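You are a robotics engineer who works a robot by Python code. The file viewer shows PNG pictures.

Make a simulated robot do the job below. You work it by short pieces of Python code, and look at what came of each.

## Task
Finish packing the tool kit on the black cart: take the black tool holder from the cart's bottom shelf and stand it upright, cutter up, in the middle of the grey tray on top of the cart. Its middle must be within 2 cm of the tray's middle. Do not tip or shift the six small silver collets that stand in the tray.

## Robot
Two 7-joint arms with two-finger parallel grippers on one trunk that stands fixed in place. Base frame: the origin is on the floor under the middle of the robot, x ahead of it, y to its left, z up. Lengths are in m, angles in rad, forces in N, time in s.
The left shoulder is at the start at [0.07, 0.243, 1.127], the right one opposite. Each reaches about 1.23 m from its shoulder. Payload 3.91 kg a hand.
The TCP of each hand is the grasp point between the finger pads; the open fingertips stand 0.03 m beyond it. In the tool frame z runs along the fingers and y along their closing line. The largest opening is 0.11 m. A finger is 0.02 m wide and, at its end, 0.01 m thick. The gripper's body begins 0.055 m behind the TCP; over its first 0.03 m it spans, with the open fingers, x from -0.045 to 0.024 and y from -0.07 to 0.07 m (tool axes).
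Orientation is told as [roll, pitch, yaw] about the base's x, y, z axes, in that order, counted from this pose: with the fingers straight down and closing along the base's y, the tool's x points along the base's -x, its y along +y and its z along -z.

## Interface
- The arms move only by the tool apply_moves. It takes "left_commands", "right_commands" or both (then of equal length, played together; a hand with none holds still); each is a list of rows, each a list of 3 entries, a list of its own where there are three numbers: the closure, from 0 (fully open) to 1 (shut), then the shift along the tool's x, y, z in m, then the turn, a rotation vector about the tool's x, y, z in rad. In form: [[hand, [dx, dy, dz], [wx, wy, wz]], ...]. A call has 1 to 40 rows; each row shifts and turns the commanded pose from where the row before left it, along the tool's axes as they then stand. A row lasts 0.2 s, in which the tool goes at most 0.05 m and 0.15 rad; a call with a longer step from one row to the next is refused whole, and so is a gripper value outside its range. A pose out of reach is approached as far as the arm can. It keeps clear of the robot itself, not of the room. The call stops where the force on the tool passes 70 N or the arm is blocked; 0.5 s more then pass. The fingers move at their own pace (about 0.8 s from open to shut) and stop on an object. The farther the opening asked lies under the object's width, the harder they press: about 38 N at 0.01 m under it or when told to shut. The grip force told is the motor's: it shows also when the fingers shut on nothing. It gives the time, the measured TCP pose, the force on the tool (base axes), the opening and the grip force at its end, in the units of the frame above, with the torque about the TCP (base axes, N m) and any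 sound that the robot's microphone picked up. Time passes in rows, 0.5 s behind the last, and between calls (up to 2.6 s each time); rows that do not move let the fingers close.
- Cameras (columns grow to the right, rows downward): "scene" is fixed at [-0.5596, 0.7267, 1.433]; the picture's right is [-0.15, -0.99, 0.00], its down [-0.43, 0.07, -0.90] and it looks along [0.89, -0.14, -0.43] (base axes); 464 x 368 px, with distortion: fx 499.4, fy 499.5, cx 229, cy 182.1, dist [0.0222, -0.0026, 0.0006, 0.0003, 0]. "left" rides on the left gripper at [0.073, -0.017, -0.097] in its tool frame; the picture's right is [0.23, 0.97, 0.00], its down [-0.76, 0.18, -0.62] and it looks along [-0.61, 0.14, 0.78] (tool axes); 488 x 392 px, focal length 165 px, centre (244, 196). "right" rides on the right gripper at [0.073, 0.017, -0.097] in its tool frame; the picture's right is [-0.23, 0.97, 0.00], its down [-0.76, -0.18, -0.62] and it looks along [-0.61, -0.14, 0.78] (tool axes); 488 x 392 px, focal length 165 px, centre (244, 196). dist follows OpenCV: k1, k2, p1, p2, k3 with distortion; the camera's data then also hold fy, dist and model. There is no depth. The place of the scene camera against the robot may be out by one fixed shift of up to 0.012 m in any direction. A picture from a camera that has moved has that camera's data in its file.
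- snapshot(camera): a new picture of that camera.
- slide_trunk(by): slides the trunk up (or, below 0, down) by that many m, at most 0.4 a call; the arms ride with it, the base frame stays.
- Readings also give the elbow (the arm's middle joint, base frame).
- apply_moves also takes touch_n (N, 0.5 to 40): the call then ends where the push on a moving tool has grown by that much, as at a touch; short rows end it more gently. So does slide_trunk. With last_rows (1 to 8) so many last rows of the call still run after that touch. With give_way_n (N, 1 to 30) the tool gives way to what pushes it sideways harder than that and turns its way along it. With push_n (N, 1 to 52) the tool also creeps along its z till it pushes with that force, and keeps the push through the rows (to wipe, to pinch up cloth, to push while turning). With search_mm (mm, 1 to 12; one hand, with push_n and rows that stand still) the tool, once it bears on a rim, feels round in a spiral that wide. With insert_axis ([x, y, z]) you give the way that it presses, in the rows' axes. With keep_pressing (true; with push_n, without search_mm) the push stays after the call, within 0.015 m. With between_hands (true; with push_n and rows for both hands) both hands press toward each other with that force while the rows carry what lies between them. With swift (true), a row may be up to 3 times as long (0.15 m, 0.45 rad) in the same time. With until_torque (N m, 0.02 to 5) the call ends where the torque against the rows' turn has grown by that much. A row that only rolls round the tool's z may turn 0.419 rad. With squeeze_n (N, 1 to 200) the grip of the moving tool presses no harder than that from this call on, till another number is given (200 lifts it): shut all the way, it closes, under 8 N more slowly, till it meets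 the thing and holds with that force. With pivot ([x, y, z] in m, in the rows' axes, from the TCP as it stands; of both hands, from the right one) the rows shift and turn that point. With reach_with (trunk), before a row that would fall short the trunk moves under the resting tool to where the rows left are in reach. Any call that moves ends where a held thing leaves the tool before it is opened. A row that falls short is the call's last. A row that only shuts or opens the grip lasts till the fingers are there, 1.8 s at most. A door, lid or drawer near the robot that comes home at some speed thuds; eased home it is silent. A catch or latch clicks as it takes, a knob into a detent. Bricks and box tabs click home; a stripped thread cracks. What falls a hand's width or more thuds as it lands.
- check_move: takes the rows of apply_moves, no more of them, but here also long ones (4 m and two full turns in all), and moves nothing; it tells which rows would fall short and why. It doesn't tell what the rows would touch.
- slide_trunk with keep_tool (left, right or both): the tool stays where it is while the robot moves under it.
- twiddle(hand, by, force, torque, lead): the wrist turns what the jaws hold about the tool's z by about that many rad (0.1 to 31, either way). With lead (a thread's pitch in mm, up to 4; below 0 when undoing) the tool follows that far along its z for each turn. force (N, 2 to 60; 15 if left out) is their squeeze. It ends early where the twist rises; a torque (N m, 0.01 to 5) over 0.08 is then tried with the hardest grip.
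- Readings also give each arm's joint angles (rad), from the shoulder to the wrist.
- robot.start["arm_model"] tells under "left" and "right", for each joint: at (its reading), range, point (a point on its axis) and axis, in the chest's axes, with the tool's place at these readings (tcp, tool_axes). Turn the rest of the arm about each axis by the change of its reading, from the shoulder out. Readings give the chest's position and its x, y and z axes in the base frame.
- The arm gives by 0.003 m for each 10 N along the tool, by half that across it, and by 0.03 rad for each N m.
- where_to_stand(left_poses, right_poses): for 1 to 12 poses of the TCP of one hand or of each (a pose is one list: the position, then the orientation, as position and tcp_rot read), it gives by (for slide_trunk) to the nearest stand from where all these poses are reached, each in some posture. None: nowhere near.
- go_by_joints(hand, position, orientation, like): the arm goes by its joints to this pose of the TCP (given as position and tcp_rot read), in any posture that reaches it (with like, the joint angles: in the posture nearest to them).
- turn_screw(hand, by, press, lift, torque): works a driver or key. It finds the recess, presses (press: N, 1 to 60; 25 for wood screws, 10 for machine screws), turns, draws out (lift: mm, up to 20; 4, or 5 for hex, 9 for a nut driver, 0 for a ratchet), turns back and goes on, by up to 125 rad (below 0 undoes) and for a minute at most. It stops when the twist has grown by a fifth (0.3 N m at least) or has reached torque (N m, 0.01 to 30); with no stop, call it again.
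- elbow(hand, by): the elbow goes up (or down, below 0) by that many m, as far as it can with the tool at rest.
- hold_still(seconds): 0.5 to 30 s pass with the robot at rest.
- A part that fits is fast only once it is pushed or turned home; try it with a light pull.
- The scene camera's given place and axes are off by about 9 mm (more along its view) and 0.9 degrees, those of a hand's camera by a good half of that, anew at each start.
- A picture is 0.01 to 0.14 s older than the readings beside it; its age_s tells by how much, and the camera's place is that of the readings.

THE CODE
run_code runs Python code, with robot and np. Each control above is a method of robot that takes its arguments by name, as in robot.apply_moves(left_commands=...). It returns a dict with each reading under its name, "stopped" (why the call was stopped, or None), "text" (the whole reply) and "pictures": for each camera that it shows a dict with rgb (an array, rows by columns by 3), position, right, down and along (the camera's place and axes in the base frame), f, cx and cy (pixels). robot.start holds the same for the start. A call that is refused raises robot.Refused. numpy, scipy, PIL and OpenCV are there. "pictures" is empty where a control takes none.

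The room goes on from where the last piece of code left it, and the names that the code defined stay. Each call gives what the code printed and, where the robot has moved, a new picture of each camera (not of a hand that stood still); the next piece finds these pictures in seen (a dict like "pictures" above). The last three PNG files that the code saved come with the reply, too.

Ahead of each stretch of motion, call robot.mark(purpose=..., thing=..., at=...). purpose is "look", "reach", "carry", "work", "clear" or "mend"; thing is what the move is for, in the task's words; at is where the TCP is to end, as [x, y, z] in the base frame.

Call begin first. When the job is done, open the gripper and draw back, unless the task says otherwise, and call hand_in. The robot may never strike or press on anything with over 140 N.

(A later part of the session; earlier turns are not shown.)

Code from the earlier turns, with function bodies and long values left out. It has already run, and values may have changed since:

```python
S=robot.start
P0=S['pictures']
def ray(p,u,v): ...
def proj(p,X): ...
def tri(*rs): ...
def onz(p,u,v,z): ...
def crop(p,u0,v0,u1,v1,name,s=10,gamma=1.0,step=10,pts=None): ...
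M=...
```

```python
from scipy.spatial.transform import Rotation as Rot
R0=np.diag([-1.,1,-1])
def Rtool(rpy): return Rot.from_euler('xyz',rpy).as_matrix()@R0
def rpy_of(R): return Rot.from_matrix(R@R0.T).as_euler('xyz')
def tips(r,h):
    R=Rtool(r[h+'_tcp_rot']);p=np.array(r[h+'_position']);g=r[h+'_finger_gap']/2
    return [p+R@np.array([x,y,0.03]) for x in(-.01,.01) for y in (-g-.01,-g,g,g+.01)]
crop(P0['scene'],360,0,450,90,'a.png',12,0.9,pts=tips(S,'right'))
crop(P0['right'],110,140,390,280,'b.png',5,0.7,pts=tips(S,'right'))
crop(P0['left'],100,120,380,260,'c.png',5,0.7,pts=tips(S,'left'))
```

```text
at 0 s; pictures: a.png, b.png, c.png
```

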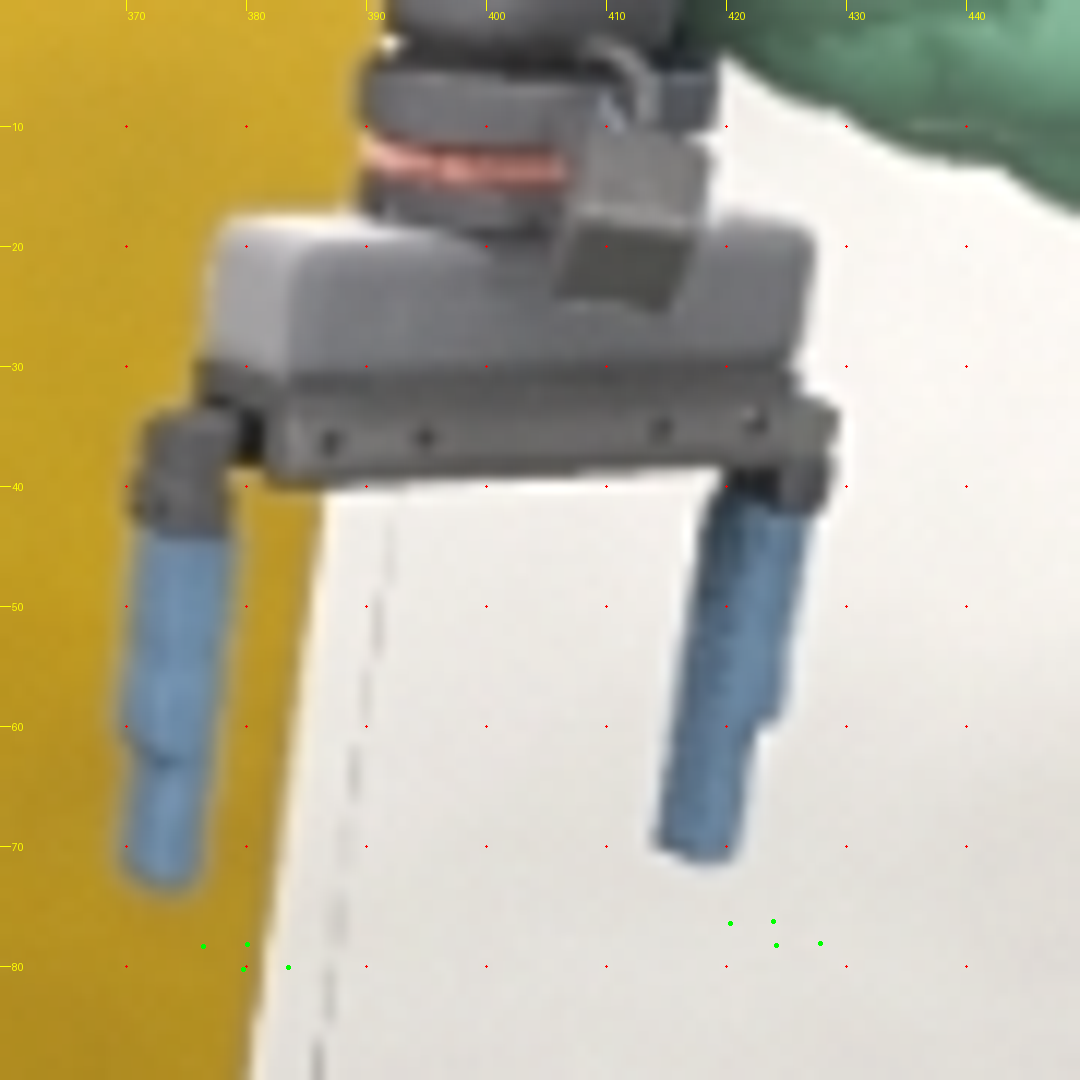

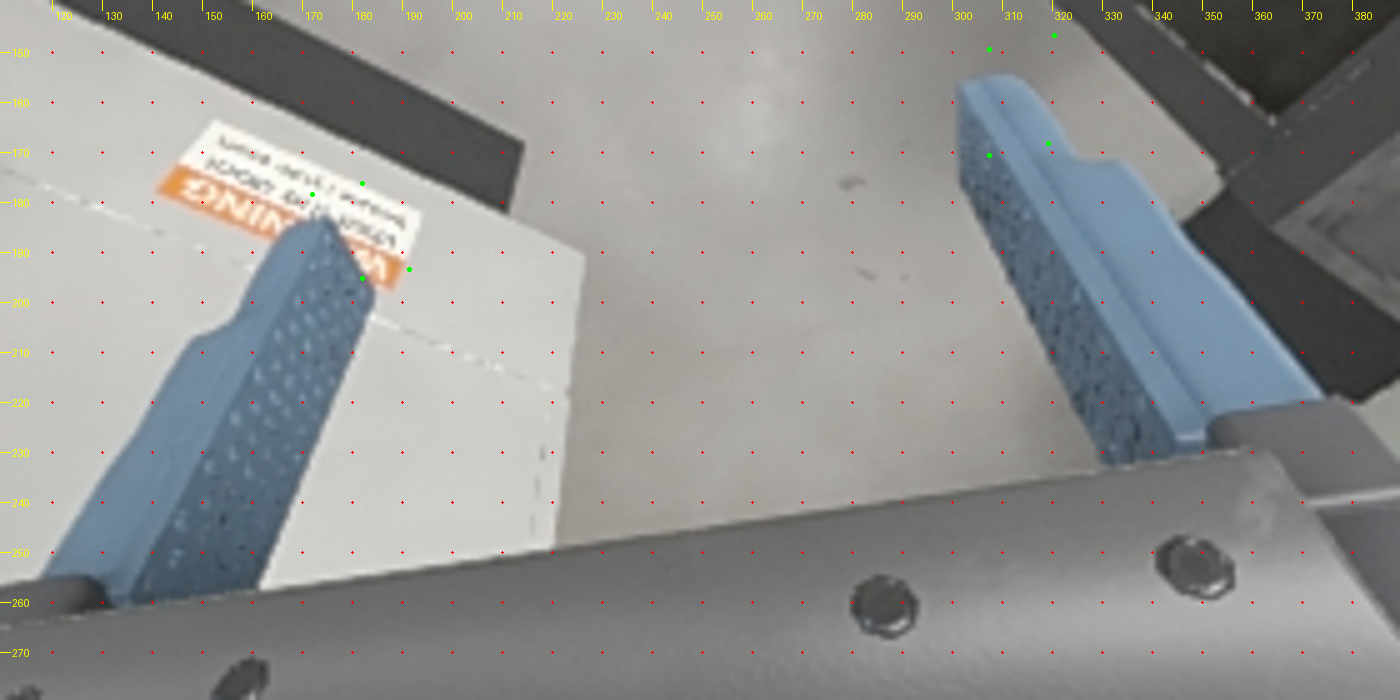

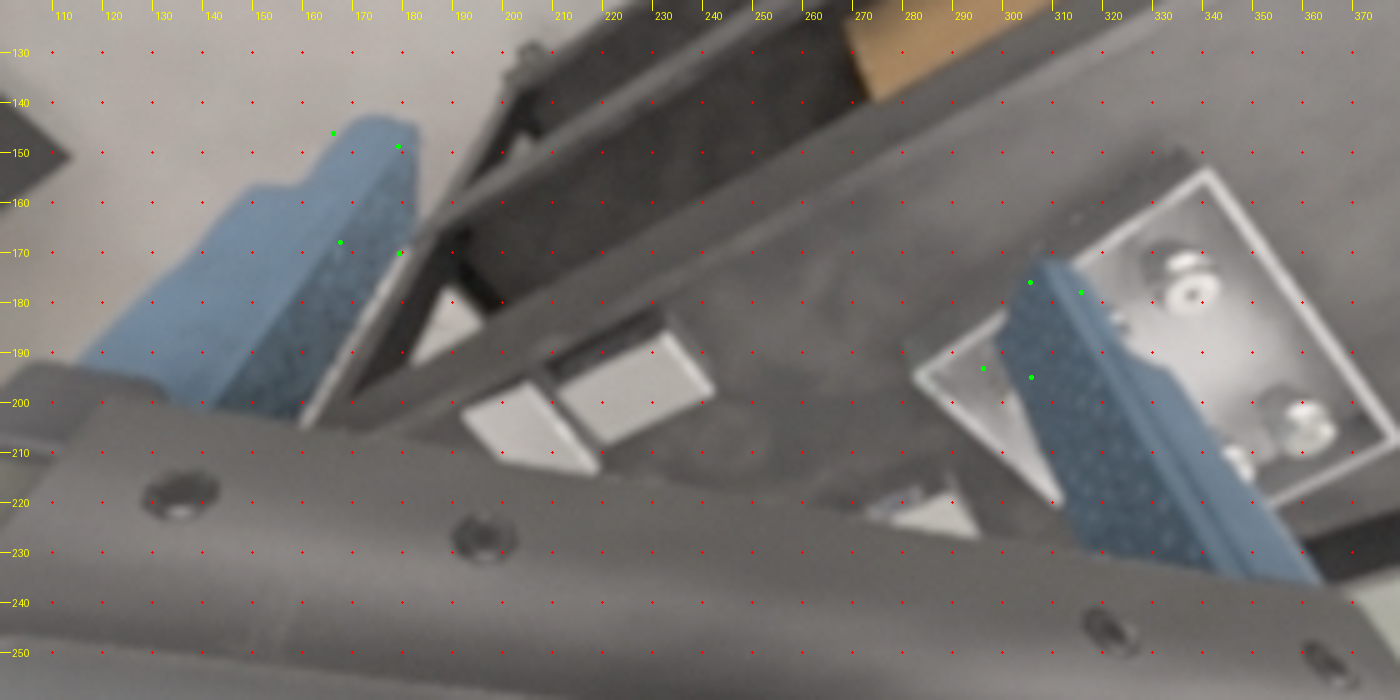

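```python
from scipy.optimize import least_squares
def corr(p,c):
    q=dict(p);A=np.stack([p['right'],p['down'],p['along']],1)
    U,_,Vt=np.linalg.svd(A);A=U@Vt
    A2=A@Rot.from_rotvec(c[3:]).as_matrix()
    q['position']=np.array(p['position'])+A@c[:3];q['right'],q['down'],q['along']=A2.T
    return q
PICS={'s0':('scene',P0['scene']),'l0':('left',P0['left']),'r0':('right',P0['right'])}
def toolpt(r,h,v): return np.array(r[h+'_position'])+Rtool(r[h+'_tcp_rot'])@np.array(v)
par=dict(scene=np.zeros(6),left=np.zeros(6),right=np.zeros(6),
  cart=np.array([0.34,0.91,-0.79,0.76,0.46]),cz=np.array([0.887,0.83,0.585,0.525,0.216,0.16]),
  tray=np.array([0.69,0.91,-0.54,0.18,0.26,0.876]),hold=np.array([0.795,0.63,0.266]))
for k in ['box1a','box1b','box1c','box1d','box2a','box2b','box2c','collet1']:
    par[k]=tri(*[ray(P0[c],*uv) for c,uv in M[k].items()])[0]
def cartp(q,a,b,z):
    x,y,t,L,W=q['cart'];return np.array([x+a*np.cos(t)-b*np.sin(t),y+a*np.sin(t)+b*np.cos(t),z])
def trayp(q,a,b,dz=0):
    x,y,t,L,W,z=q['tray'];a*=L/2;b*=W/2;return np.array([x+a*np.cos(t)-b*np.sin(t),y+a*np.sin(t)+b*np.cos(t),z+dz])
OBS=[];LIN=[]
def ob(pic,uv,fn,sig=0.7,name=''): OBS.append((pic,np.array(uv,float),fn,sig,name))
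def li(pic,uv,f1,f2,sig=0.7,name=''): LIN.append((pic,np.array(uv,float),f1,f2,sig,name))
pn={'scene':'s0','left':'l0','right':'r0'}
def C(i,j,k): return lambda q:cartp(q,i*q['cart'][3],j*q['cart'][4],q['cz'][k])
def T(a,b): return lambda q:trayp(q,a,b)
fn={'trayA':T(-1,-1),'trayB':T(1,-1),'trayD':T(-1,1),'nut':lambda q:q['hold'][:3],'cartNearTop':C(0,0,0),'cartNearTopLow':C(0,0,1),'cartNearMidTop':C(0,0,2),'cartFarMidTop':C(1,0,2),'cartFarMidLow':C(1,0,3),'cartFarBotTop':C(1,0,4)}
for k,m in M.items():
    for c,uv in m.items():
        ob(pn[c],uv,fn.get(k,lambda q,k=k:q[k]),2.0 if (k in('box2c','box1c') and c=='scene') or k in('cartNearTopLow','cartFarBotTop','collet1') else 0.7,k)
ob('s0',(66,152.3),T(1,1),0.7,'trayC')
ob('r0',(364,185),C(1,0,0),0.7,'farTop');ob('r0',(445,238.5),C(1,1,0),1,'farBackTop');ob('l0',(432,219.5),C(0,1,0),1,'nearBackTop')
ob('s0',(261,318.5),C(1,0,5),1,'farBotLow');ob('r0',(294.3,112.5),C(1,0,5),1.5,'farBotLow')
for pic,uv,k in [('s0',(160,315.8),3),('s0',(215.5,269.5),3),('s0',(101,363),3),('s0',(213,367.4),5),('s0',(240,339.5),5),('r0',(341,49.5),5),('r0',(300,106),5),('r0',(322,127.5),3),('r0',(391.5,49.5),3),('r0',(436.5,0),3),('s0',(253,154.5),1),('s0',(190,191.3),1)]:
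    li(pic,uv,C(0,0,k),C(1,0,k),1.0 if k!=1 else 3.0,'edge%d'%k)
for h,pic,L in [('right','r0',[((.01,.055),(301.2,156.3)),((-.01,.055),(301.3,176)),((.01,-.055),(175,182.3)),((-.01,-.055),(184.6,198.5))]),
                ('left','l0',[((.01,-.055),(183.2,144.5)),((.01,.055),(307.3,171.3)),((-.01,.055),(298,188))])]:
    for (x,y),uv in L:
        X=toolpt(S,h,(x,y,.03));ob(pic,uv,lambda q,X=X:X,1.0,'tip')
for y,uv in [(.06,(373,72.8)),(-.06,(417.3,70.5))]:
    X=toolpt(S,'right',(0,y,.03));ob('s0',uv,lambda q,X=X:X,0.7,'tip')
EXTRA=[]
def solve(verbose=True):
    global par
    keys=list(par);sz=[len(par[k]) for k in keys]
    def unpack(x):
        q={};i=0
        for k,n in zip(keys,sz): q[k]=x[i:i+n];i+=n
        return q
    def res(x,show=False):
        q=unpack(x);r=[]
        cams={n:corr(p,q[c]) for n,(c,p) in PICS.items()}
        for pic,uv,f,s,n in OBS:
            e=proj(cams[pic],f(q))-uv;r+=list(e/s)
            if show and np.abs(e).max()>1.0: print(n,pic,e)
        for pic,uv,f1,f2,s,n in LIN:
            o,d=ray(cams[pic],*uv);nn=np.cross(f1(q)-o,f2(q)-o);nn/=np.linalg.norm(nn)
            cc=cams[pic];e=(nn@d)/(d@cc['along'])*cc['f']/np.hypot(nn@cc['right'],nn@cc['down']);r.append(e/s)
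            if show and abs(e)>1.0: print(n,pic,uv,e)
        r+=list(q['scene']/np.array([.008,.008,.012,.011,.011,.011]))
        for h in('left','right'): r+=list(q[h]/np.array([.004,.004,.005,.006,.006,.006]))
        zs=np.array([q[k][2] for k in q if k.startswith('box')]);r+=list((zs-zs.mean())/0.002)
        for f in EXTRA: r+=list(f(q,cams))
        return np.array(r)
    s=least_squares(res,np.concatenate([par[k] for k in keys]),loss='soft_l1',f_scale=1.5,x_scale='jac')
    par=unpack(s.x);sd=unpack(np.sqrt(np.diag(np.linalg.pinv(s.jac.T@s.jac))))
    if verbose:
        res(s.x,True)
        for k in keys: print(k,par[k],sd[k])
solve()
cam=lambda n:corr(PICS[n][1],par[PICS[n][0]])
```

```text
cartNearTopLow s0 [0.6717 3.8613]
cartNearTopLow l0 [ 2.5289 -1.4071]
box2b l0 [0.4213 1.4366]
box2c s0 [2.9752 0.2969]
box2c l0 [0.5438 1.0211]
cartFarMidTop r0 [-0.3499  1.015 ]
cartFarBotTop r0 [-1.2703 -0.6297]
farBackTop r0 [-0.9318  2.4094]
farBotLow s0 [-1.0309  0.1716]
scene [ 0.0106 -0.003   0.0022 -0.0133  0.0055  0.006 ] [0.0065 0.0051 0.006  0.0038 0.0047 0.0026]
left [-0.0023  0.0043 -0.0022 -0.0017  0.0002 -0.0034] [0.0009 0.0008 0.0012 0.0035 0.0042 0.004 ]
right [ 0.005  -0.0073  0.0013 -0.0134  0.0046  0.0051] [0.0008 0.0009 0.0011 0.0053 0.0043 0.0029]
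cart [ 0.3397  0.9043 -0.7871  0.7591  0.4732] [0.0024 0.0032 0.0044 0.0048 0.0066]
cz [0.8838 0.828  0.5734 0.5116 0.1925 0.1234] [0.0027 0.0053 0.0045 0.005  0.0116 0.0084]
tray [ 0.691   0.9013 -0.5294  0.182   0.2612  0.8695] [0.0029 0.0036 0.007  0.0023 0.0029 0.0033]
hold [0.7986 0.6269 0.2516] [0.0065 0.0035 0.0089]
box1a [0.7457 0.6321 0.865 ] [0.0041 0.0025 0.0033]
box1b [0.7081 0.5965 0.865 ] [0.0036 0.0021 0.0033]
box1c [0.769  0.539  0.8646] [0.0028 0.0022 0.003 ]
box1d [0.8049 0.5748 0.8653] [0.0032 0.0026 0.0031]
box2a [0.8308 0.5734 0.8639] [0.0033 0.0025 0.0031]
box2b [0.7697 0.5241 0.8646] [0.0029 0.0021 0.0029]
box2c [0.8024 0.4851 0.8658] [0.0032 0.0024 0.003 ]
collet1 [0.6098 0.8622 0.8791] [0.0068 0.0057 0.0068]
at 0 s; pictures: none, as the robot has not moved
```

```python
sc=cam('s0')
def zon(p,u,v,xy):
    o,d=ray(p,u,v);t=((np.array(xy[:2])-o[:2])@d[:2])/(d[:2]@d[:2]);X=o+t*d
    return X[2],np.cross(d[:2]/np.linalg.norm(d[:2]),X[:2]-xy[:2]) if False else float(np.linalg.norm(X[:2]-xy[:2]))
H=par['hold']
def tocart(X):
    x,y,t,L,W=par['cart'];d=np.array(X[:2])-[x,y];return np.array([d@[np.cos(t),np.sin(t)],d@[-np.sin(t),np.cos(t)]])
print('holder in cart',tocart(H),'tray in cart',tocart(par['tray']))
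print('m/px',(H-sc['position'])@sc['along']/sc['f'])
print('cutter top',zon(sc,191.8,294,H))
print('nut top',zon(sc,192.5,313.7,H), 'nut r',zon(sc,198.8,314,H))
print('flange top',zon(sc,193.2,327,H),'flange r',zon(sc,202.4,329,H),zon(sc,184.4,329,H))
dv=(sc['position']-H)[:2];dv/=np.linalg.norm(dv)
print('nut bottom',zon(sc,192.5,322.3,H[:2]+dv*.021))
print('ring',zon(sc,193,335,H[:2]+dv*.032))
print('label top',zon(sc,194,337.5,H[:2]+dv*.029),'label bottom',zon(sc,194,342.3,H[:2]+dv*.029))
print('shelf floor',zon(sc,230,303,cartp(par,par['cart'][3]-.012,0.15,0)), [tocart(onz(sc,247.5,310.5,z)) for z in (.14,.15,.16)], [tocart(onz(sc,197,287,z)) for z in (.14,.15,.16)],[tocart(onz(sc,204,279,z)) for z in (.18,.19,.2)])
print('tray bottom',zon(sc,108.5,205.5,trayp(par,-1,-1)),zon(sc,24,189.5,trayp(par,-1,1)))
for uv in [(97.5,180.3),(108.5,172),(119.3,165),(49,171.3),(61,164),(73,157.3)]:
    X=onz(sc,*uv,0.879);t=par['tray'][2];d=X[:2]-par['tray'][:2];print(X,d@[np.cos(t),np.sin(t)],d@[-np.sin(t),np.cos(t)])
print([cartp(par,a,b,0) for a in (0,par['cart'][3]) for b in (0,par['cart'][4])])
# machine
print('machine base corner',onz(sc,383.5,267,0),onz(cam('r0'),214,168,0),onz(cam('l0'),114,151,0))
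print(tri(ray(sc,383.5,267),ray(cam('r0'),214,168),ray(cam('l0'),114,151)))
print(tri(ray(sc,368,196),ray(cam('r0'),226.5,190.5),ray(cam('l0'),95,178)))
print(onz(cam('r0'),0,59,0.08),onz(sc,463,302,0.08))
crop(P0['scene'],175,285,215,350,'a.png',18,0.5,step=5)
```

```text
holder in cart [0.5204 0.1291] tray in cart [0.2501 0.2467]
m/px 0.0034814358517697647
cutter top (np.float64(0.3370244239829956), 0.0009027748245050523)
nut top (np.float64(0.2513031890925048), 0.0002928839979804765) nut r (np.float64(0.24836412714980005), 0.022074208168236752)
flange top (np.float64(0.19122363549939747), 0.0006687024901072797) flange r (np.float64(0.17978658818925952), 0.03279339695071188) (np.float64(0.18557645028649827), 0.03052792546348812)
nut bottom (np.float64(0.23167725891671131), 0.0010300806824251943)
ring (np.float64(0.1845629381725722), 0.0012673145183817974)
label top (np.float64(0.1699996442075744), 0.0018154473414284922) label bottom (np.float64(0.1479119709331036), 0.001077539283154144)
shelf floor (np.float64(0.13332299706105055), 0.014965349139000425) [array([0.7533, 0.0534]), array([0.7437, 0.0471]), array([0.734 , 0.0407])] [array([0.7508, 0.3005]), array([0.7411, 0.2923]), array([0.7315, 0.284 ])] [array([0.7684, 0.2767]), array([0.7583, 0.2684]), array([0.7482, 0.26  ])]
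tray bottom (np.float64(0.8391094939874341), 0.001792003841861486) (np.float64(0.8351758836630012), 0.0007068528082602726)
[0.6102 0.8623 0.879 ] -0.050097248744777605 -0.0744518325564572
[0.6555 0.8376 0.879 ] 0.0015742532227890015 -0.07287389078579051
[0.6957 0.8113 0.879 ] 0.04949013814265528 -0.07528488351999318
[0.6859 0.9909 0.879 ] -0.04962268250666679 0.0747379639773178
[0.7286 0.9663 0.879 ] -0.00040716720564386473 0.07509173946073197
[0.7697 0.9397 0.879 ] 0.04857655013466192 0.07286807886859678
[array([0.3397, 0.9043, 0.    ]), array([0.6749, 1.2383, 0.    ]), array([0.8755, 0.3667, 0.    ]), array([1.2107, 0.7007, 0.    ])]
machine base corner [ 1.2651 -0.327   0.    ] [ 1.1844 -0.2869  0.    ] [ 1.2073 -0.3242  0.    ]
(array([ 1.1408, -0.255 ,  0.0979]), [0.0008, 0.0054, 0.0057])
(array([ 1.0872, -0.1077,  0.4982]), [0.0018, 0.0027, 0.0034])
[ 0.2516 -1.1474  0.08  ] [ 0.8872 -0.4838  0.08  ]
at 0 s; pictures: a.png
```

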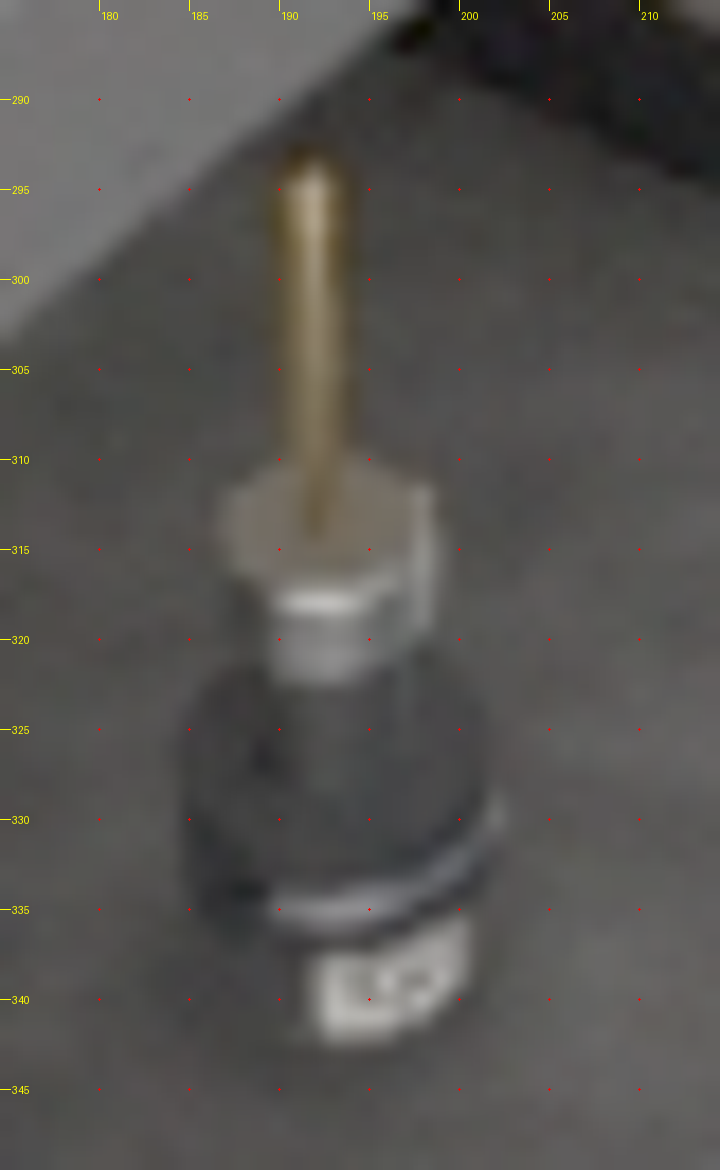

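```python
rc=cam('r0')
m0=np.array([1.0872,-0.1077,0.4982]);m1=onz(rc,0,84,0.4982);print(m1)
dm=(m1-m0);dm/=np.linalg.norm(dm);nm=np.array([dm[1],-dm[0],0]);print(dm,nm,'elbow dist',(np.array(S['right_elbow'])-m0)@nm,(np.array(S['right_elbow'])-m0)@dm)
for uv in [(102,171),(0,250),(0,125),(0,160),(0,190),(0,220),(0,300)]:
    o,d=ray(rc,*uv);X=o+d*((m0-o)@nm)/(d@nm);print(uv,X,(X-m0)@dm)
def Rgrip(yaw,pitch):
    z=np.array([np.cos(yaw)*np.cos(pitch),np.sin(yaw)*np.cos(pitch),-np.sin(pitch)])
    x=np.array([np.cos(yaw)*np.sin(pitch),np.sin(yaw)*np.sin(pitch),np.cos(pitch)])
    return np.stack([x,np.cross(z,x),z],1)
AM=S['arm_model']['left']
def fk(q,chest,cax=np.array(S['chest axes']).T):
    R=np.eye(3);t=np.zeros(3);pts=[];axs=[]
    for i in range(7):
        p=np.array(AM['point'][i]);a=np.array(AM['axis'][i]);a=a/np.linalg.norm(a)
        pts.append(R@p+t);axs.append(R@a)
        Ri=Rot.from_rotvec(a*(q[i]-AM['at'][i])).as_matrix()
        t=t+R@(p-Ri@p);R=R@Ri
    tcp=R@np.array(AM['tcp'])+t;Rt=R@np.array(AM['tool_axes']).T
    W=lambda v:np.array(chest)+cax@v
    return W(tcp),cax@Rt,np.array([W(p) for p in pts]),np.array([cax@a for a in axs])
print(fk(S['left_joint angles'],S['chest position'])[:3])
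print(fk(S['left_joint angles'],S['chest position'],np.array(S['chest axes']))[:3])
Rg=Rgrip(np.radians(42),np.radians(22))
g=[0.7986,0.6269,0.24];tr=[0.691,0.901,0.94]
print(rpy_of(Rg))
print(robot.where_to_stand(left_poses=[g+list(rpy_of(Rg))])['text'])
print(robot.where_to_stand(left_poses=[g+list(rpy_of(Rg)),tr+list(rpy_of(Rg))])['text'])
```

```text
[ 0.4163 -0.772   0.4982]
[-0.7106 -0.7036  0.    ] [-0.7036  0.7106  0.    ] elbow dist 0.1556277127339054 0.5439066326394751
(102, 171) [ 0.7399 -0.4516  0.7153] 0.4887570763184679
(0, 250) [ 0.7391 -0.4524  1.0372] 0.4898521561992921
(0, 125) [ 0.5345 -0.6549  0.6956] 0.7777610706170561
(0, 160) [ 0.6093 -0.5808  0.8206] 0.6724595368001312
(0, 190) [ 0.6606 -0.5301  0.9062] 0.6003145650401899
(0, 220) [ 0.7032 -0.4879  0.9773] 0.5404013118690653
(0, 300) [ 0.7879 -0.404   1.1188] 0.42113714991862916
(array([0.4982, 0.5778, 1.1578]), array([[-1.    , -0.0034,  0.0061],
       [-0.0034,  1.    ,  0.0025],
       [-0.0061,  0.0025, -1.    ]]), array([[0.0702, 0.1553, 1.1272],
       [0.0701, 0.2419, 1.1273],
       [0.0482, 0.3956, 1.1744],
       [0.0327, 0.7564, 1.2939],
       [0.1904, 0.7205, 1.3208],
       [0.4971, 0.5774, 1.3478],
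       [0.4975, 0.5775, 1.2928]]))
(array([0.4981, 0.5771, 1.1698]), array([[-0.9998, -0.0027,  0.0207],
       [-0.0025,  1.    ,  0.0109],
       [-0.0208,  0.0108, -0.9998]]), array([[0.0702, 0.1553, 1.1294],
       [0.0703, 0.2419, 1.1301],
       [0.0478, 0.3952, 1.1783],
       [0.0308, 0.7549, 1.3006],
       [0.1881, 0.7187, 1.3294],
       [0.4942, 0.5751, 1.3598],
       [0.4954, 0.5757, 1.3048]]))
[ 0.      1.1868 -2.4086]
by: -0.3
by: -0.3
at 0 s; pictures: scene
```

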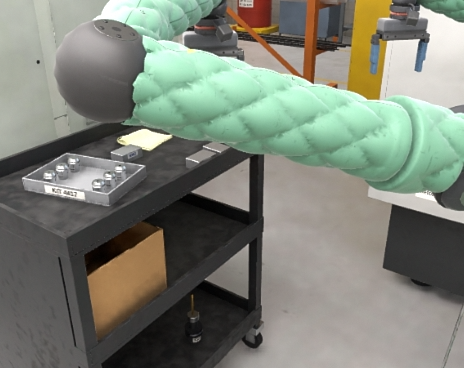

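```python
from scipy.spatial.transform import Slerp
def rows_from(p0,R0_,poses,grip):
    rows=[];p,R=np.array(p0),R0_
    for i,(pn_,Rn) in enumerate(poses):
        gi=grip[i] if hasattr(grip,'__len__') else grip
        rows.append([float(gi),(R.T@(pn_-p)).tolist(),Rot.from_matrix(R.T@Rn).as_rotvec().tolist()]);p,R=pn_,Rn
    return rows
def ease(n,a=0.25,b=0.25):
    t=(np.arange(n)+.5)/n;v=np.minimum(1,np.minimum(t/max(a,1e-6),(1-t)/max(b,1e-6)));v=np.sin(v*np.pi/2);s=np.cumsum(v);return s/s[-1]
def bez(P,s):
    P=[np.array(p,float) for p in P]
    def B(t):
        Q=P
        while len(Q)>1: Q=[a*(1-t)+b*t for a,b in zip(Q[:-1],Q[1:])]
        return Q[0]
    ts=np.linspace(0,1,300);X=np.array([B(t) for t in ts]);L=np.r_[0,np.cumsum(np.linalg.norm(np.diff(X,axis=0),axis=1))]
    return [B(np.interp(si*L[-1],L,ts)) for si in s]
def slerp(Ra,Rb,s): return Slerp([0,1],Rot.from_matrix([Ra,Rb]))(np.clip(s,0,1)).as_matrix()
def stats(rows): return len(rows),max(np.linalg.norm(r[1]) for r in rows),max(np.linalg.norm(r[2]) for r in rows)
def ik(q,p,R,chest):
    q=np.array(q,float)
    for _ in range(40):
        t,Rt,pts,ax=fk(q,chest)
        e=np.r_[p-t,Rot.from_matrix(R@Rt.T).as_rotvec()]
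        J=np.vstack([np.cross(ax,t-pts).T,ax.T])
        q+=0.6*J.T@np.linalg.solve(J@J.T+1e-5*np.eye(6),e)
    return q
HP=np.array([[x,y,z] for x in(-.01,.01) for y in(-.07,.07) for z in(.03,)]+[[x,y,z] for x in(-.045,.03) for y in(-.075,.075) for z in(-.055,-.12)]+[[x,y,z] for x in(.095,) for y in(-.04,.005) for z in(-.085,-.135)])
def pose(r): return np.array(r['left_position']),Rtool(r['left_tcp_rot'])
p0,Ra=pose(S)
yaw=np.radians(42);pit=np.radians(22);Rg=Rgrip(yaw,pit)
G=np.array([0.7986,0.6269,0.24])
pre=G-Rg[:,2]*0.25
P1=pre+[0,0,0.3]
s=ease(24,.2,.2)
ps=bez([p0,[0.49,0.44,1.05],[0.60,0.44,0.85],P1],s);Rs=slerp(Ra,Rg,s)
q=S['left_joint angles'];ch=np.array(S['chest position'])
for p,R in zip(ps,Rs):
    q=ik(q,p,R,ch);pts=fk(q,ch)[2]
    print(p.round(3),'hand b max %.3f'%max(tocart(p+R@h)[1] for h in HP),q.round(2),'elbow',pts[3].round(2),'b %.2f'%tocart(pts[3])[1],'wrist b %.2f'%tocart(pts[5])[1])
q2=ik(q,G,Rg,ch-[0,0,.3]);pts=fk(q2,ch-[0,0,.3])[2];print(q2,[(tocart(x).round(3),round(x[2],3)) for x in pts[3:]])
rows1=rows_from(p0,Ra,list(zip(ps,Rs)),0.0);print(stats(rows1))
print(robot.check_move(left_commands=rows1)['text'])
```

```text
[0.507 0.58  1.149] hand b max -0.026 [ 0.39  1.88 -0.15  2.08  1.94 -1.65  0.42] elbow [0.04 0.76 1.29] b -0.31 wrist b -0.11
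[0.506 0.569 1.141] hand b max -0.034 [ 0.35  1.88 -0.12  2.11  1.91 -1.65  0.41] elbow [0.05 0.76 1.29] b -0.31 wrist b -0.12
[0.505 0.554 1.127] hand b max -0.046 [ 0.27  1.89 -0.06  2.15  1.88 -1.65  0.39] elbow [0.06 0.76 1.3 ] b -0.30 wrist b -0.14
[0.506 0.536 1.109] hand b max -0.059 [ 0.16  1.91  0.01  2.19  1.83 -1.64  0.36] elbow [0.08 0.75 1.31] b -0.29 wrist b -0.16
[0.509 0.519 1.087] hand b max -0.072 [ 0.04  1.94  0.08  2.23  1.78 -1.61  0.32] elbow [0.1  0.75 1.33] b -0.28 wrist b -0.18
[0.514 0.504 1.064] hand b max -0.084 [-0.08  1.99  0.13  2.26  1.72 -1.57  0.29] elbow [0.12 0.73 1.35] b -0.27 wrist b -0.19
[0.519 0.492 1.04 ] hand b max -0.089 [-0.19  2.04  0.17  2.29  1.66 -1.53  0.26] elbow [0.15 0.72 1.37] b -0.26 wrist b -0.21
[0.526 0.482 1.015] hand b max -0.090 [-0.3   2.1   0.2   2.31  1.59 -1.49  0.24] elbow [0.19 0.71 1.38] b -0.25 wrist b -0.22
[0.534 0.473 0.989] hand b max -0.090 [-0.4   2.15  0.22  2.32  1.51 -1.46  0.22] elbow [0.22 0.69 1.39] b -0.24 wrist b -0.23
[0.542 0.467 0.963] hand b max -0.089 [-0.49  2.21  0.24  2.33  1.43 -1.44  0.21] elbow [0.26 0.67 1.4 ] b -0.22 wrist b -0.24
[0.55  0.462 0.937] hand b max -0.087 [-0.58  2.26  0.25  2.33  1.34 -1.42  0.2 ] elbow [0.29 0.65 1.4 ] b -0.21 wrist b -0.25
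[0.558 0.459 0.911] hand b max -0.084 [-0.66  2.32  0.25  2.33  1.25 -1.4   0.19] elbow [0.33 0.63 1.4 ] b -0.20 wrist b -0.26
[0.567 0.456 0.884] hand b max -0.081 [-0.74  2.37  0.25  2.32  1.16 -1.4   0.18] elbow [0.36 0.61 1.39] b -0.19 wrist b -0.27
[0.575 0.455 0.858] hand b max -0.078 [-0.82  2.42  0.24  2.3   1.07 -1.4   0.17] elbow [0.4  0.59 1.38] b -0.18 wrist b -0.27
[0.583 0.455 0.831] hand b max -0.076 [-0.89  2.47  0.23  2.29  0.98 -1.4   0.16] elbow [0.43 0.57 1.37] b -0.17 wrist b -0.28
[0.591 0.455 0.804] hand b max -0.074 [-0.96  2.52  0.21  2.26  0.89 -1.41  0.14] elbow [0.45 0.55 1.35] b -0.17 wrist b -0.28
[0.598 0.456 0.777] hand b max -0.072 [-1.03  2.56  0.19  2.24  0.8  -1.41  0.13] elbow [0.48 0.53 1.33] b -0.16 wrist b -0.28
[0.605 0.458 0.75 ] hand b max -0.072 [-1.1   2.61  0.16  2.21  0.72 -1.43  0.11] elbow [0.5  0.51 1.31] b -0.16 wrist b -0.29
[0.611 0.461 0.723] hand b max -0.071 [-1.16  2.65  0.13  2.17  0.64 -1.44  0.09] elbow [0.52 0.49 1.28] b -0.16 wrist b -0.29
[0.617 0.464 0.696] hand b max -0.072 [-1.23  2.69  0.1   2.14  0.56 -1.45  0.07] elbow [0.54 0.47 1.26] b -0.16 wrist b -0.28
[0.621 0.467 0.671] hand b max -0.072 [-1.28  2.73  0.07  2.1   0.49 -1.46  0.05] elbow [0.56 0.46 1.23] b -0.16 wrist b -0.28
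[0.624 0.469 0.651] hand b max -0.073 [-1.33  2.76  0.05  2.07  0.44 -1.47  0.04] elbow [0.57 0.44 1.21] b -0.17 wrist b -0.28
[0.626 0.471 0.638] hand b max -0.069 [-1.36  2.78  0.03  2.04  0.41 -1.47  0.02] elbow [0.57 0.43 1.2 ] b -0.17 wrist b -0.28
[0.626 0.472 0.634] hand b max -0.067 [-1.37  2.78  0.02  2.04  0.39 -1.48  0.02] elbow [0.57 0.43 1.19] b -0.17 wrist b -0.28
[-1.5532  2.718  -0.0025  1.4332  0.3347 -1.0423 -0.0591] [(array([ 0.469, -0.152]), np.float64(0.799)), (array([ 0.492, -0.095]), np.float64(0.647)), (array([ 0.512, -0.047]), np.float64(0.311)), (array([0.514, 0.004]), np.float64(0.291))]
(24, np.float64(0.027916827654518524), np.float64(0.12365138582137683))
every row is in reach
at 0 s; pictures: scene
```

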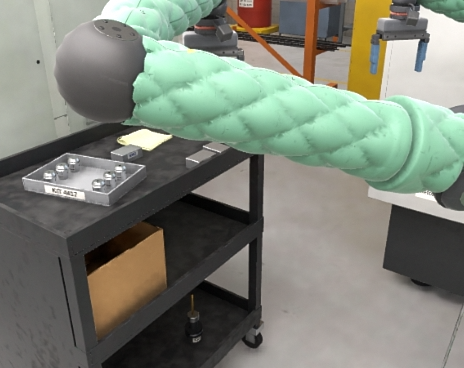

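```python
RNG=np.array(AM['range'])
def selfmotion(q,p,R,chest,n=40,st=0.12):
    out=[]
    q0=ik(q,p,R,chest)
    for sg in(1,-1):
        q=q0.copy();prev=None;o=[]
        for i in range(n):
            t,Rt,pts,ax=fk(q,chest);J=np.vstack([np.cross(ax,t-pts).T,ax.T]);nv=np.linalg.svd(J)[2][-1]
            if prev is None: nv*=sg*np.sign(nv[0])
            elif nv@prev<0: nv=-nv
            prev=nv;q=q+st*nv
            for _ in range(3):
                t,Rt,pts,ax=fk(q,chest);e=np.r_[p-t,Rot.from_matrix(R@Rt.T).as_rotvec()];J=np.vstack([np.cross(ax,t-pts).T,ax.T]);q=q+J.T@np.linalg.solve(J@J.T+1e-6*np.eye(6),e)
            if np.all(q>RNG[:,0]) and np.all(q<RNG[:,1]): o.append(q.copy())
        out=o[::-1]+out if sg<0 else o
    return out
def armclear(q,chest):
    pts=fk(q,chest)[2];best=9
    L=[pts[3]+(pts[4]-pts[3])*t for t in np.linspace(0,1,8)]+[pts[4]+(pts[5]-pts[4])*t for t in np.linspace(0,1,16)]
    cz=par['cz']
    for X in L:
        a,b=tocart(X);da=max(0,-a,a-.76)
        for hi,lo in[(cz[0],cz[1]),(cz[2],cz[3]),(cz[4],cz[5])]:
            best=min(best,np.linalg.norm([da,max(0,-b),max(0,X[2]-hi,lo-X[2])]))
    return best
for dz in(-.2,-.3,-.4,-.5):
  for yw,pt in[(42,22),(42,12),(52,15)]:
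    R=Rgrip(np.radians(yw),np.radians(pt));c=ch+[0,0,dz]
    Q=selfmotion(q2,G,R,c,30,.25)
    print(dz,yw,pt,[ (round(float(armclear(q,c)),3),fk(q,c)[2][3].round(2).tolist()) for q in Q[::3]])
```

```text
-0.2 42 22 []
-0.2 42 12 []
-0.2 52 15 []
-0.3 42 22 []
-0.3 42 12 []
-0.3 52 15 []
-0.4 42 22 []
-0.4 42 12 []
-0.4 52 15 []
-0.5 42 22 [(0.073, [0.5, 0.54, 0.78])]
-0.5 42 12 []
-0.5 52 15 []
at 0 s; pictures: none, as the robot has not moved
```

```python
AP=np.array(AM['point']);AA=np.array(AM['axis']);AA/=np.linalg.norm(AA,axis=1)[:,None];AT=np.array(AM['at'])
KK=[np.array([[0,-a[2],a[1]],[a[2],0,-a[0]],[-a[1],a[0],0]]) for a in AA];CAX=np.array(S['chest axes']).T;TA=np.array(AM['tool_axes']).T;TC=np.array(AM['tcp'])
def fk(q,chest,cax=CAX):
    R=cax;t=np.array(chest,float);pts=[];axs=[]
    for i in range(7):
        pts.append(R@AP[i]+t);axs.append(R@AA[i]);d=q[i]-AT[i]
        Ri=np.eye(3)+np.sin(d)*KK[i]+(1-np.cos(d))*KK[i]@KK[i]
        t=t+R@(AP[i]-Ri@AP[i]);R=R@Ri
    return R@TC+t,R@TA,np.array(pts),np.array(axs)
def ikb(q,p,R,chest,n=60):
    q=np.array(q,float)
    for _ in range(n):
        t,Rt,pts,ax=fk(q,chest);e=np.r_[p-t,0.3*Rot.from_matrix(R@Rt.T).as_rotvec()]
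        if np.linalg.norm(e)<2e-4: break
        J=np.vstack([np.cross(ax,t-pts).T,0.3*ax.T])
        for k in range(3):
            dq=J.T@np.linalg.solve(J@J.T+1e-4*np.eye(6),e)
            bad=((q<=RNG[:,0]+.031)&(dq<0))|((q>=RNG[:,1]-.031)&(dq>0))
            if not bad.any(): break
            J[:,bad]=0
        dq*=min(1,0.5/max(1e-9,np.abs(dq).max()));q=np.clip(q+dq,RNG[:,0]+.03,RNG[:,1]-.03)
    return q,np.linalg.norm(e)
rng=np.random.default_rng(0)
def allsol(p,R,c,n=80):
    o=[]
    for _ in range(n):
        q,e=ikb(rng.uniform(RNG[:,0],RNG[:,1]),p,R,c)
        if e<1e-3 and all(np.abs(q-x).max()>.35 for x in o): o.append(q)
    return sorted(o,key=lambda q:(q[5]>0,q[0]))
for dz in(-.3,-.45):
    c=ch+[0,0,dz]
    for q in allsol(G,Rg,c): print(dz,q.round(2),round(armclear(q,c),3),fk(q,c)[2][3].round(2))
q=np.array(S['left_joint angles'])
for p,R in zip(ps,Rs):
    q,e=ikb(q,p,R,ch);print(q.round(2),round(e,4),round(armclear(q,ch),3),fk(q,ch)[2][3].round(2))
c=ch+[0,0,-.3]
for t in np.linspace(0,1,6):
    q,e=ikb(q,pre+(G-pre)*t,Rg,c);print(q.round(2),round(e,4),round(armclear(q,c),3),fk(q,c)[2][3].round(2))
```

```text
-0.3 [ 0.13  0.46 -0.05  1.43 -0.56 -0.79 -1.96] 0.128 [0.17 0.48 0.35]
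-0.3 [ 0.2   0.72 -0.41  1.43 -0.47 -0.93 -1.64] 0.128 [0.19 0.59 0.43]
-0.3 [ 0.31 -0.1   0.68  1.43 -0.44 -0.44 -2.95] 0.128 [0.26 0.21 0.32]
-0.3 [ 0.42 -0.2   0.88  1.43 -0.27 -0.38  2.95] 0.128 [0.31 0.16 0.35]
-0.3 [ 0.45  0.93 -0.93  1.43 -0.34 -1.04 -1.32] 0.128 [0.24 0.66 0.52]
-0.3 [ 0.73 -0.35  1.38  1.43  0.27 -0.38  1.96] 0.128 [0.42 0.09 0.44]
-0.3 [ 0.82  1.01 -1.52  1.43 -0.2  -1.11 -1.05] 0.112 [0.31 0.68 0.61]
-0.3 [ 1.24 -0.24  2.17  1.43  0.59 -0.64  0.93] 0.128 [0.57 0.14 0.64]
-0.3 [ 1.39  0.86 -2.43  1.43  0.04 -1.14 -0.62] 0.067 [0.43 0.64 0.73]
-0.3 [ 1.44 -0.05  2.54  1.43  0.56 -0.8   0.55] 0.128 [0.6  0.24 0.73]
-0.3 [0.13 0.34 0.1  1.43 2.55 0.71 1.02] 0.128 [0.17 0.43 0.33]
-0.3 [ 0.21  0.73 -0.43  1.43  2.68  0.93  1.52] 0.128 [0.19 0.59 0.43]
-0.3 [ 0.25 -0.01  0.55  1.43  2.62  0.49  0.41] 0.128 [0.24 0.25 0.31]
-0.3 [ 0.39 -0.17  0.82  1.43  2.81  0.4  -0.07] 0.128 [0.3  0.18 0.34]
-0.3 [ 0.41  0.91 -0.87  1.43  2.79  1.03  1.79] 0.128 [0.23 0.65 0.51]
-0.3 [ 0.76 -0.35  1.43  1.43 -2.83  0.39 -1.27] 0.128 [0.43 0.09 0.46]
-0.3 [ 1.42 -0.08  2.5   1.43 -2.58  0.78 -2.55] 0.128 [0.6  0.22 0.72]
-0.45 [ 0.15  0.49  0.04  1.68 -0.37 -0.98 -2.23] 0.128 [0.18 0.5  0.21]
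-0.45 [ 0.26  0.07  0.44  1.68 -0.4  -0.8  -2.79] 0.128 [0.24 0.3  0.16]
-0.45 [ 0.27  0.92 -0.47  1.68 -0.23 -1.12 -1.71] 0.128 [0.19 0.66 0.36]
-0.45 [ 0.6  -0.32  1.01  1.68 -0.22 -0.61  2.66] 0.128 [0.38 0.1  0.26]
-0.45 [ 0.64  1.12 -1.07  1.68 -0.12 -1.17 -1.38] 0.128 [0.24 0.72 0.48]
-0.45 [ 1.13  1.16 -1.71  1.68 -0.02 -1.19 -1.15] 0.106 [0.29 0.72 0.57]
-0.45 [ 1.65 -0.15  2.44  1.68  0.39 -0.77  0.71] 0.128 [0.61 0.19 0.69]
-0.45 [ 1.67  1.01 -2.49  1.68  0.11 -1.18 -0.81] 0.07 [0.38 0.69 0.68]
-0.45 [ 0.17  0.71 -0.18  1.68  2.83  1.06  1.17] 0.128 [0.17 0.59 0.27]
-0.45 [ 0.44 -0.2   0.78  1.68  2.82  0.67 -0.14] 0.128 [0.32 0.16 0.2 ]
-0.45 [ 1.42 -0.33  2.1   1.68 -2.83  0.66 -1.98] 0.128 [0.58 0.09 0.58]
-0.45 [ 1.63 -0.17  2.41  1.68 -2.75  0.76 -2.39] 0.128 [0.61 0.18 0.68]
[ 0.39  1.88 -0.15  2.08  1.94 -1.65  0.42] 0.0 0.468 [0.04 0.76 1.29]
[ 0.35  1.88 -0.12  2.11  1.91 -1.65  0.41] 0.0 0.463 [0.05 0.76 1.29]
[ 0.27  1.88 -0.06  2.15  1.88 -1.66  0.39] 0.0 0.454 [0.06 0.76 1.3 ]
[ 0.16  1.9   0.01  2.19  1.83 -1.65  0.36] 0.0 0.442 [0.08 0.75 1.31]
[ 0.04  1.93  0.08  2.23  1.78 -1.62  0.32] 0.0 0.427 [0.1  0.75 1.32]
[-0.08  1.98  0.14  2.26  1.72 -1.58  0.29] 0.0 0.41 [0.12 0.74 1.34]
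[-0.19  2.03  0.18  2.29  1.65 -1.54  0.26] 0.0 0.393 [0.15 0.72 1.36]
[-0.3   2.09  0.21  2.31  1.58 -1.5   0.24] 0.0 0.375 [0.19 0.71 1.38]
[-0.4   2.14  0.23  2.32  1.51 -1.47  0.22] 0.0 0.357 [0.22 0.69 1.39]
[-0.49  2.2   0.25  2.33  1.42 -1.44  0.21] 0.0 0.341 [0.26 0.67 1.4 ]
[-0.58  2.25  0.25  2.33  1.34 -1.42  0.2 ] 0.0 0.325 [0.29 0.66 1.4 ]
[-0.66  2.31  0.26  2.33  1.25 -1.41  0.19] 0.0 0.312 [0.33 0.64 1.4 ]
[-0.74  2.36  0.25  2.32  1.16 -1.4   0.18] 0.0 0.301 [0.36 0.62 1.39]
[-0.82  2.41  0.24  2.3   1.07 -1.4   0.17] 0.0 0.292 [0.39 0.6  1.38]
[-0.89  2.46  0.23  2.29  0.98 -1.4   0.15] 0.0 0.285 [0.42 0.58 1.37]
[-0.96  2.51  0.21  2.26  0.89 -1.41  0.14] 0.0 0.277 [0.45 0.55 1.35]
[-1.04  2.54  0.21  2.24  0.79 -1.44  0.11] 0.0001 0.266 [0.47 0.54 1.32]
[-1.11  2.54  0.21  2.21  0.69 -1.48  0.05] 0.0 0.253 [0.49 0.54 1.29]
[-1.12  2.54  0.17  2.2   0.59 -1.44 -0.02] 0.0212 0.244 [0.49 0.54 1.29]
[-1.12  2.54  0.13  2.19  0.5  -1.4  -0.08] 0.0446 0.236 [0.49 0.55 1.29]
[-1.12  2.54  0.09  2.18  0.41 -1.36 -0.14] 0.0657 0.229 [0.49 0.55 1.29]
[-1.12  2.54  0.06  2.17  0.33 -1.33 -0.19] 0.0824 0.223 [0.49 0.55 1.29]
[-1.12  2.54  0.04  2.17  0.29 -1.3  -0.22] 0.0932 0.219 [0.49 0.55 1.29]
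[-1.12  2.54  0.03  2.17  0.27 -1.3  -0.23] 0.0969 0.217 [0.49 0.55 1.29]
[-1.12  2.54  0.03  2.17  0.27 -1.3  -0.23] 0.0969 0.152 [0.49 0.55 0.99]
[-1.12  2.54  0.01  2.09  0.26 -1.2  -0.23] 0.1064 0.141 [0.49 0.55 0.99]
[-1.12  2.54 -0.01  2.01  0.25 -1.11 -0.23] 0.1196 0.128 [0.49 0.55 0.99]
[-1.12  2.54 -0.03  1.93  0.24 -1.01 -0.23] 0.1362 0.115 [0.49 0.55 0.99]
[-1.12  2.54 -0.05  1.86  0.24 -0.92 -0.23] 0.1562 0.089 [0.49 0.55 0.99]
[-1.12  2.54 -0.07  1.79  0.23 -0.84 -0.23] 0.1793 0.055 [0.49 0.55 0.99]
at 0 s; pictures: none, as the robot has not moved
```

```python
ext=list(zip(ps,Rs))+[(P1+(G-pre)*t,Rg) for t in np.linspace(.125,1,8)]
print(robot.check_move(left_commands=rows_from(p0,Ra,ext,0.0))['text'])
qs=np.array(S['left_joint angles'])
for seed in ([0.2,0.72,-0.41,1.43,-0.47,-0.93,-1.64],[0.45,0.93,-0.93,1.43,-0.34,-1.04,-1.32],[0.82,1.01,-1.52,1.43,-0.2,-1.11,-1.05]):
    q=np.array(seed)
    for t in np.linspace(1,0,6): q,e=ikb(q,P1+(G-pre)*t,Rg,ch)
    print('target',q.round(2),e)
    for t in np.linspace(0,1,11):
        qq=qs+(q-qs)*t;p,R,pts,_=fk(qq,ch)
        print('  ',p.round(3),'hand b max %.3f'%max(tocart(p+R@h)[1] for h in HP),'arm %.3f'%armclear(qq,ch),pts[3].round(2),'z',R[:,2].round(2))
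```

```text
every row is in reach
target [-0.1   0.78 -0.38  2.04 -0.52 -1.34 -1.68] 8.706651584525853e-06
   [0.498 0.578 1.158] hand b max -0.034 arm 0.479 [0.03 0.76 1.29] z [ 0.01  0.   -1.  ]
   [0.538 0.602 1.093] hand b max 0.007 arm 0.409 [0.06 0.77 1.24] z [ 0.07  0.1  -0.99]
   [0.574 0.618 1.028] hand b max 0.039 arm 0.338 [0.09 0.78 1.18] z [ 0.14  0.2  -0.97]
   [0.603 0.627 0.963] hand b max 0.068 arm 0.268 [0.11 0.78 1.12] z [ 0.22  0.29 -0.93]
   [0.627 0.627 0.901] hand b max 0.084 arm 0.202 [0.12 0.78 1.06] z [ 0.29  0.36 -0.88]
   [0.644 0.62  0.842] hand b max 0.088 arm 0.148 [0.13 0.77 1.  ] z [ 0.37  0.43 -0.82]
   [0.654 0.604 0.787] hand b max 0.077 arm 0.124 [0.13 0.75 0.94] z [ 0.44  0.49 -0.75]
   [0.656 0.581 0.738] hand b max 0.054 arm 0.145 [0.12 0.72 0.88] z [ 0.51  0.54 -0.67]
   [0.653 0.551 0.696] hand b max 0.019 arm 0.184 [0.11 0.69 0.82] z [ 0.58  0.57 -0.58]
   [0.642 0.514 0.661] hand b max -0.025 arm 0.240 [0.09 0.65 0.77] z [ 0.64  0.6  -0.48]
   [0.626 0.472 0.634] hand b max -0.067 arm 0.304 [0.07 0.61 0.73] z [ 0.69  0.62 -0.37]
target [ 0.27  1.07 -0.94  2.04 -0.36 -1.51 -1.32] 7.007293076362573e-06
   [0.498 0.578 1.158] hand b max -0.034 arm 0.479 [0.03 0.76 1.29] z [ 0.01  0.   -1.  ]
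   [0.525 0.612 1.092] hand b max 0.006 arm 0.408 [0.05 0.77 1.25] z [ 0.03  0.12 -0.99]
   [0.548 0.638 1.027] hand b max 0.033 arm 0.337 [0.07 0.78 1.21] z [ 0.05  0.24 -0.97]
   [0.568 0.654 0.963] hand b max 0.062 arm 0.267 [0.09 0.78 1.17] z [ 0.09  0.35 -0.93]
   [0.585 0.661 0.902] hand b max 0.079 arm 0.201 [0.11 0.78 1.12] z [ 0.13  0.45 -0.88]
   [0.6   0.658 0.844] hand b max 0.086 arm 0.145 [0.12 0.78 1.07] z [ 0.19  0.54 -0.82]
   [0.612 0.643 0.79 ] hand b max 0.081 arm 0.120 [0.14 0.77 1.03] z [ 0.27  0.61 -0.74]
   [0.621 0.617 0.741] hand b max 0.061 arm 0.140 [0.15 0.76 0.98] z [ 0.36  0.66 -0.66]
   [0.627 0.579 0.699] hand b max 0.029 arm 0.180 [0.16 0.74 0.94] z [ 0.46  0.68 -0.57]
   [0.629 0.531 0.662] hand b max -0.017 arm 0.223 [0.16 0.72 0.9 ] z [ 0.58  0.66 -0.48]
   [0.626 0.472 0.634] hand b max -0.067 arm 0.253 [0.17 0.7  0.86] z [ 0.69  0.62 -0.37]
target [ 0.76  1.14 -1.54  2.04 -0.23 -1.58 -1.08] 5.6245137521719824e-06
   [0.498 0.578 1.158] hand b max -0.034 arm 0.479 [0.03 0.76 1.29] z [ 0.01  0.   -1.  ]
   [0.516 0.618 1.088] hand b max 0.005 arm 0.404 [0.05 0.77 1.25] z [ 0.01  0.11 -0.99]
   [0.532 0.647 1.019] hand b max 0.032 arm 0.329 [0.06 0.78 1.21] z [ 0.    0.23 -0.97]
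   [0.545 0.664 0.951] hand b max 0.051 arm 0.256 [0.08 0.78 1.17] z [ 0.01  0.34 -0.94]
   [0.559 0.671 0.887] hand b max 0.067 arm 0.188 [0.1  0.78 1.13] z [ 0.03  0.45 -0.89]
   [0.572 0.665 0.828] hand b max 0.072 arm 0.136 [0.12 0.78 1.1 ] z [ 0.08  0.55 -0.83]
   [0.586 0.648 0.776] hand b max 0.068 arm 0.119 [0.14 0.77 1.06] z [ 0.16  0.64 -0.75]
   [0.599 0.62  0.73 ] hand b max 0.052 arm 0.146 [0.17 0.77 1.03] z [ 0.26  0.7  -0.67]
   [0.612 0.58  0.691] hand b max 0.023 arm 0.181 [0.19 0.75 1.  ] z [ 0.39  0.72 -0.58]
   [0.622 0.531 0.659] hand b max -0.019 arm 0.189 [0.22 0.74 0.97] z [ 0.54  0.69 -0.48]
   [0.626 0.472 0.634] hand b max -0.067 arm 0.199 [0.25 0.72 0.94] z [ 0.69  0.62 -0.37]
at 0 s; pictures: scene
```

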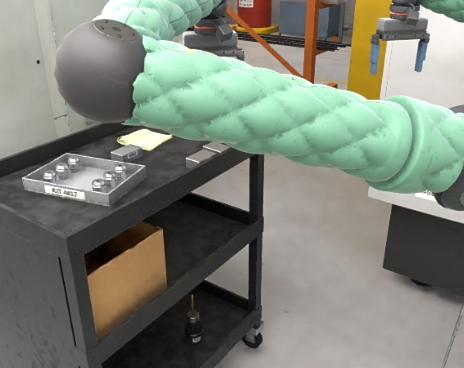

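```python
robot.mark(purpose='reach',thing='black tool holder',at=G.tolist())
r1=robot.apply_moves(left_commands=rows1)
print(r1['text'])
print(armclear(r1['left_joint angles'],r1['chest position']),armclear(r1['left_joint angles'],np.array(r1['chest position'])-[0,0,.3]))
```

```text
t: 11.0
left_position: [0.6245, 0.4703, 0.6348]
left_tcp_rot: [-0.009, 1.186, -2.417]
left_force: [0.4, -1.1, -0.1]
left_torque: [0.0, 0.01, 0.03]
left_finger_gap: 0.11
left_grip_force: 0.0
left_joint angles: [1.265, 1.093, -2.147, 2.066, -0.096, -1.642, -0.846]
left_elbow: [0.3281, 0.7075, 1.0243]
right_position: [0.6357, 0.0898, 1.145]
right_tcp_rot: [-0.001, 0.002, 0.001]
right_force: [-1.3, -0.2, -0.3]
right_torque: [0.02, -0.02, -0.02]
right_finger_gap: 0.1102
right_grip_force: 0.0
right_joint angles: [1.611, 0.318, -1.194, 1.868, -1.421, 1.929, -1.56]
right_elbow: [0.5938, -0.3799, 1.16]
left joints allow a turn about the tool's z of: [2.269, -4.189]
trunk travel left (down, up): [-0.572, 0.368]
chest position: [0.0095, 0.0028, 1.1258]
chest axes: [[1.0, 0.0, -0.0089], [0.0, 1.0, -0.0032], [0.0089, 0.0032, 1.0]]
0.17239774254529516 0.1744357749742957
at 11 s; pictures: scene, left
```

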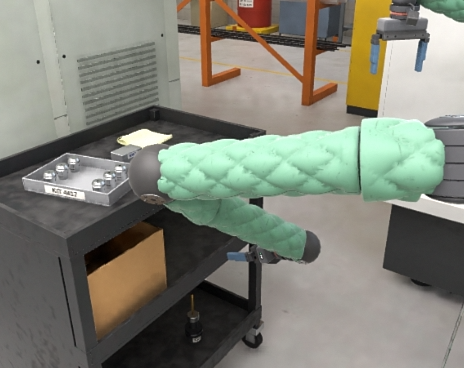

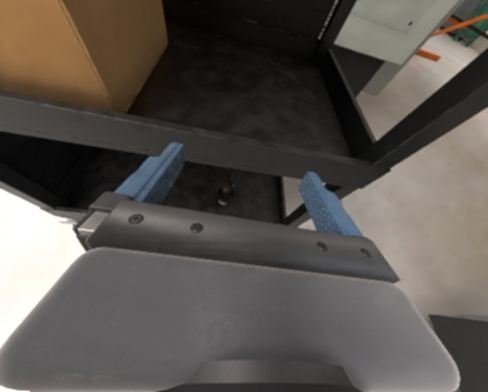

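```python
PICS['l1']=('left',seen['left']);PICS['s1']=('scene',seen['scene'])
r2=robot.slide_trunk(by=-0.3)
print(r2['text'])
```

```text
t: 15.2
left_position: [0.6235, 0.4709, 0.3348]
left_tcp_rot: [-0.009, 1.186, -2.417]
left_force: [0.3, -0.4, 0.3]
left_torque: [-0.03, 0.03, 0.05]
left_finger_gap: 0.11
left_grip_force: 0.0
left_joint angles: [1.262, 1.091, -2.145, 2.059, -0.096, -1.637, -0.846]
left_elbow: [0.3284, 0.7071, 0.7247]
right_position: [0.6339, 0.0907, 0.8469]
right_tcp_rot: [-0.001, 0.002, 0.001]
right_force: [-0.4, -0.4, -0.7]
right_torque: [-0.02, 0.02, 0.0]
right_finger_gap: 0.1102
right_grip_force: 0.1
right_joint angles: [1.611, 0.318, -1.197, 1.862, -1.424, 1.929, -1.566]
right_elbow: [0.5942, -0.3768, 0.8624]
trunk travel left (down, up): [-0.272, 0.668]
chest position: [0.0072, 0.0029, 0.8277]
chest axes: [[1.0, 0.0, -0.0088], [0.0, 1.0, -0.0032], [0.0088, 0.0032, 1.0]]
at 15 s; pictures: scene, right, left
```

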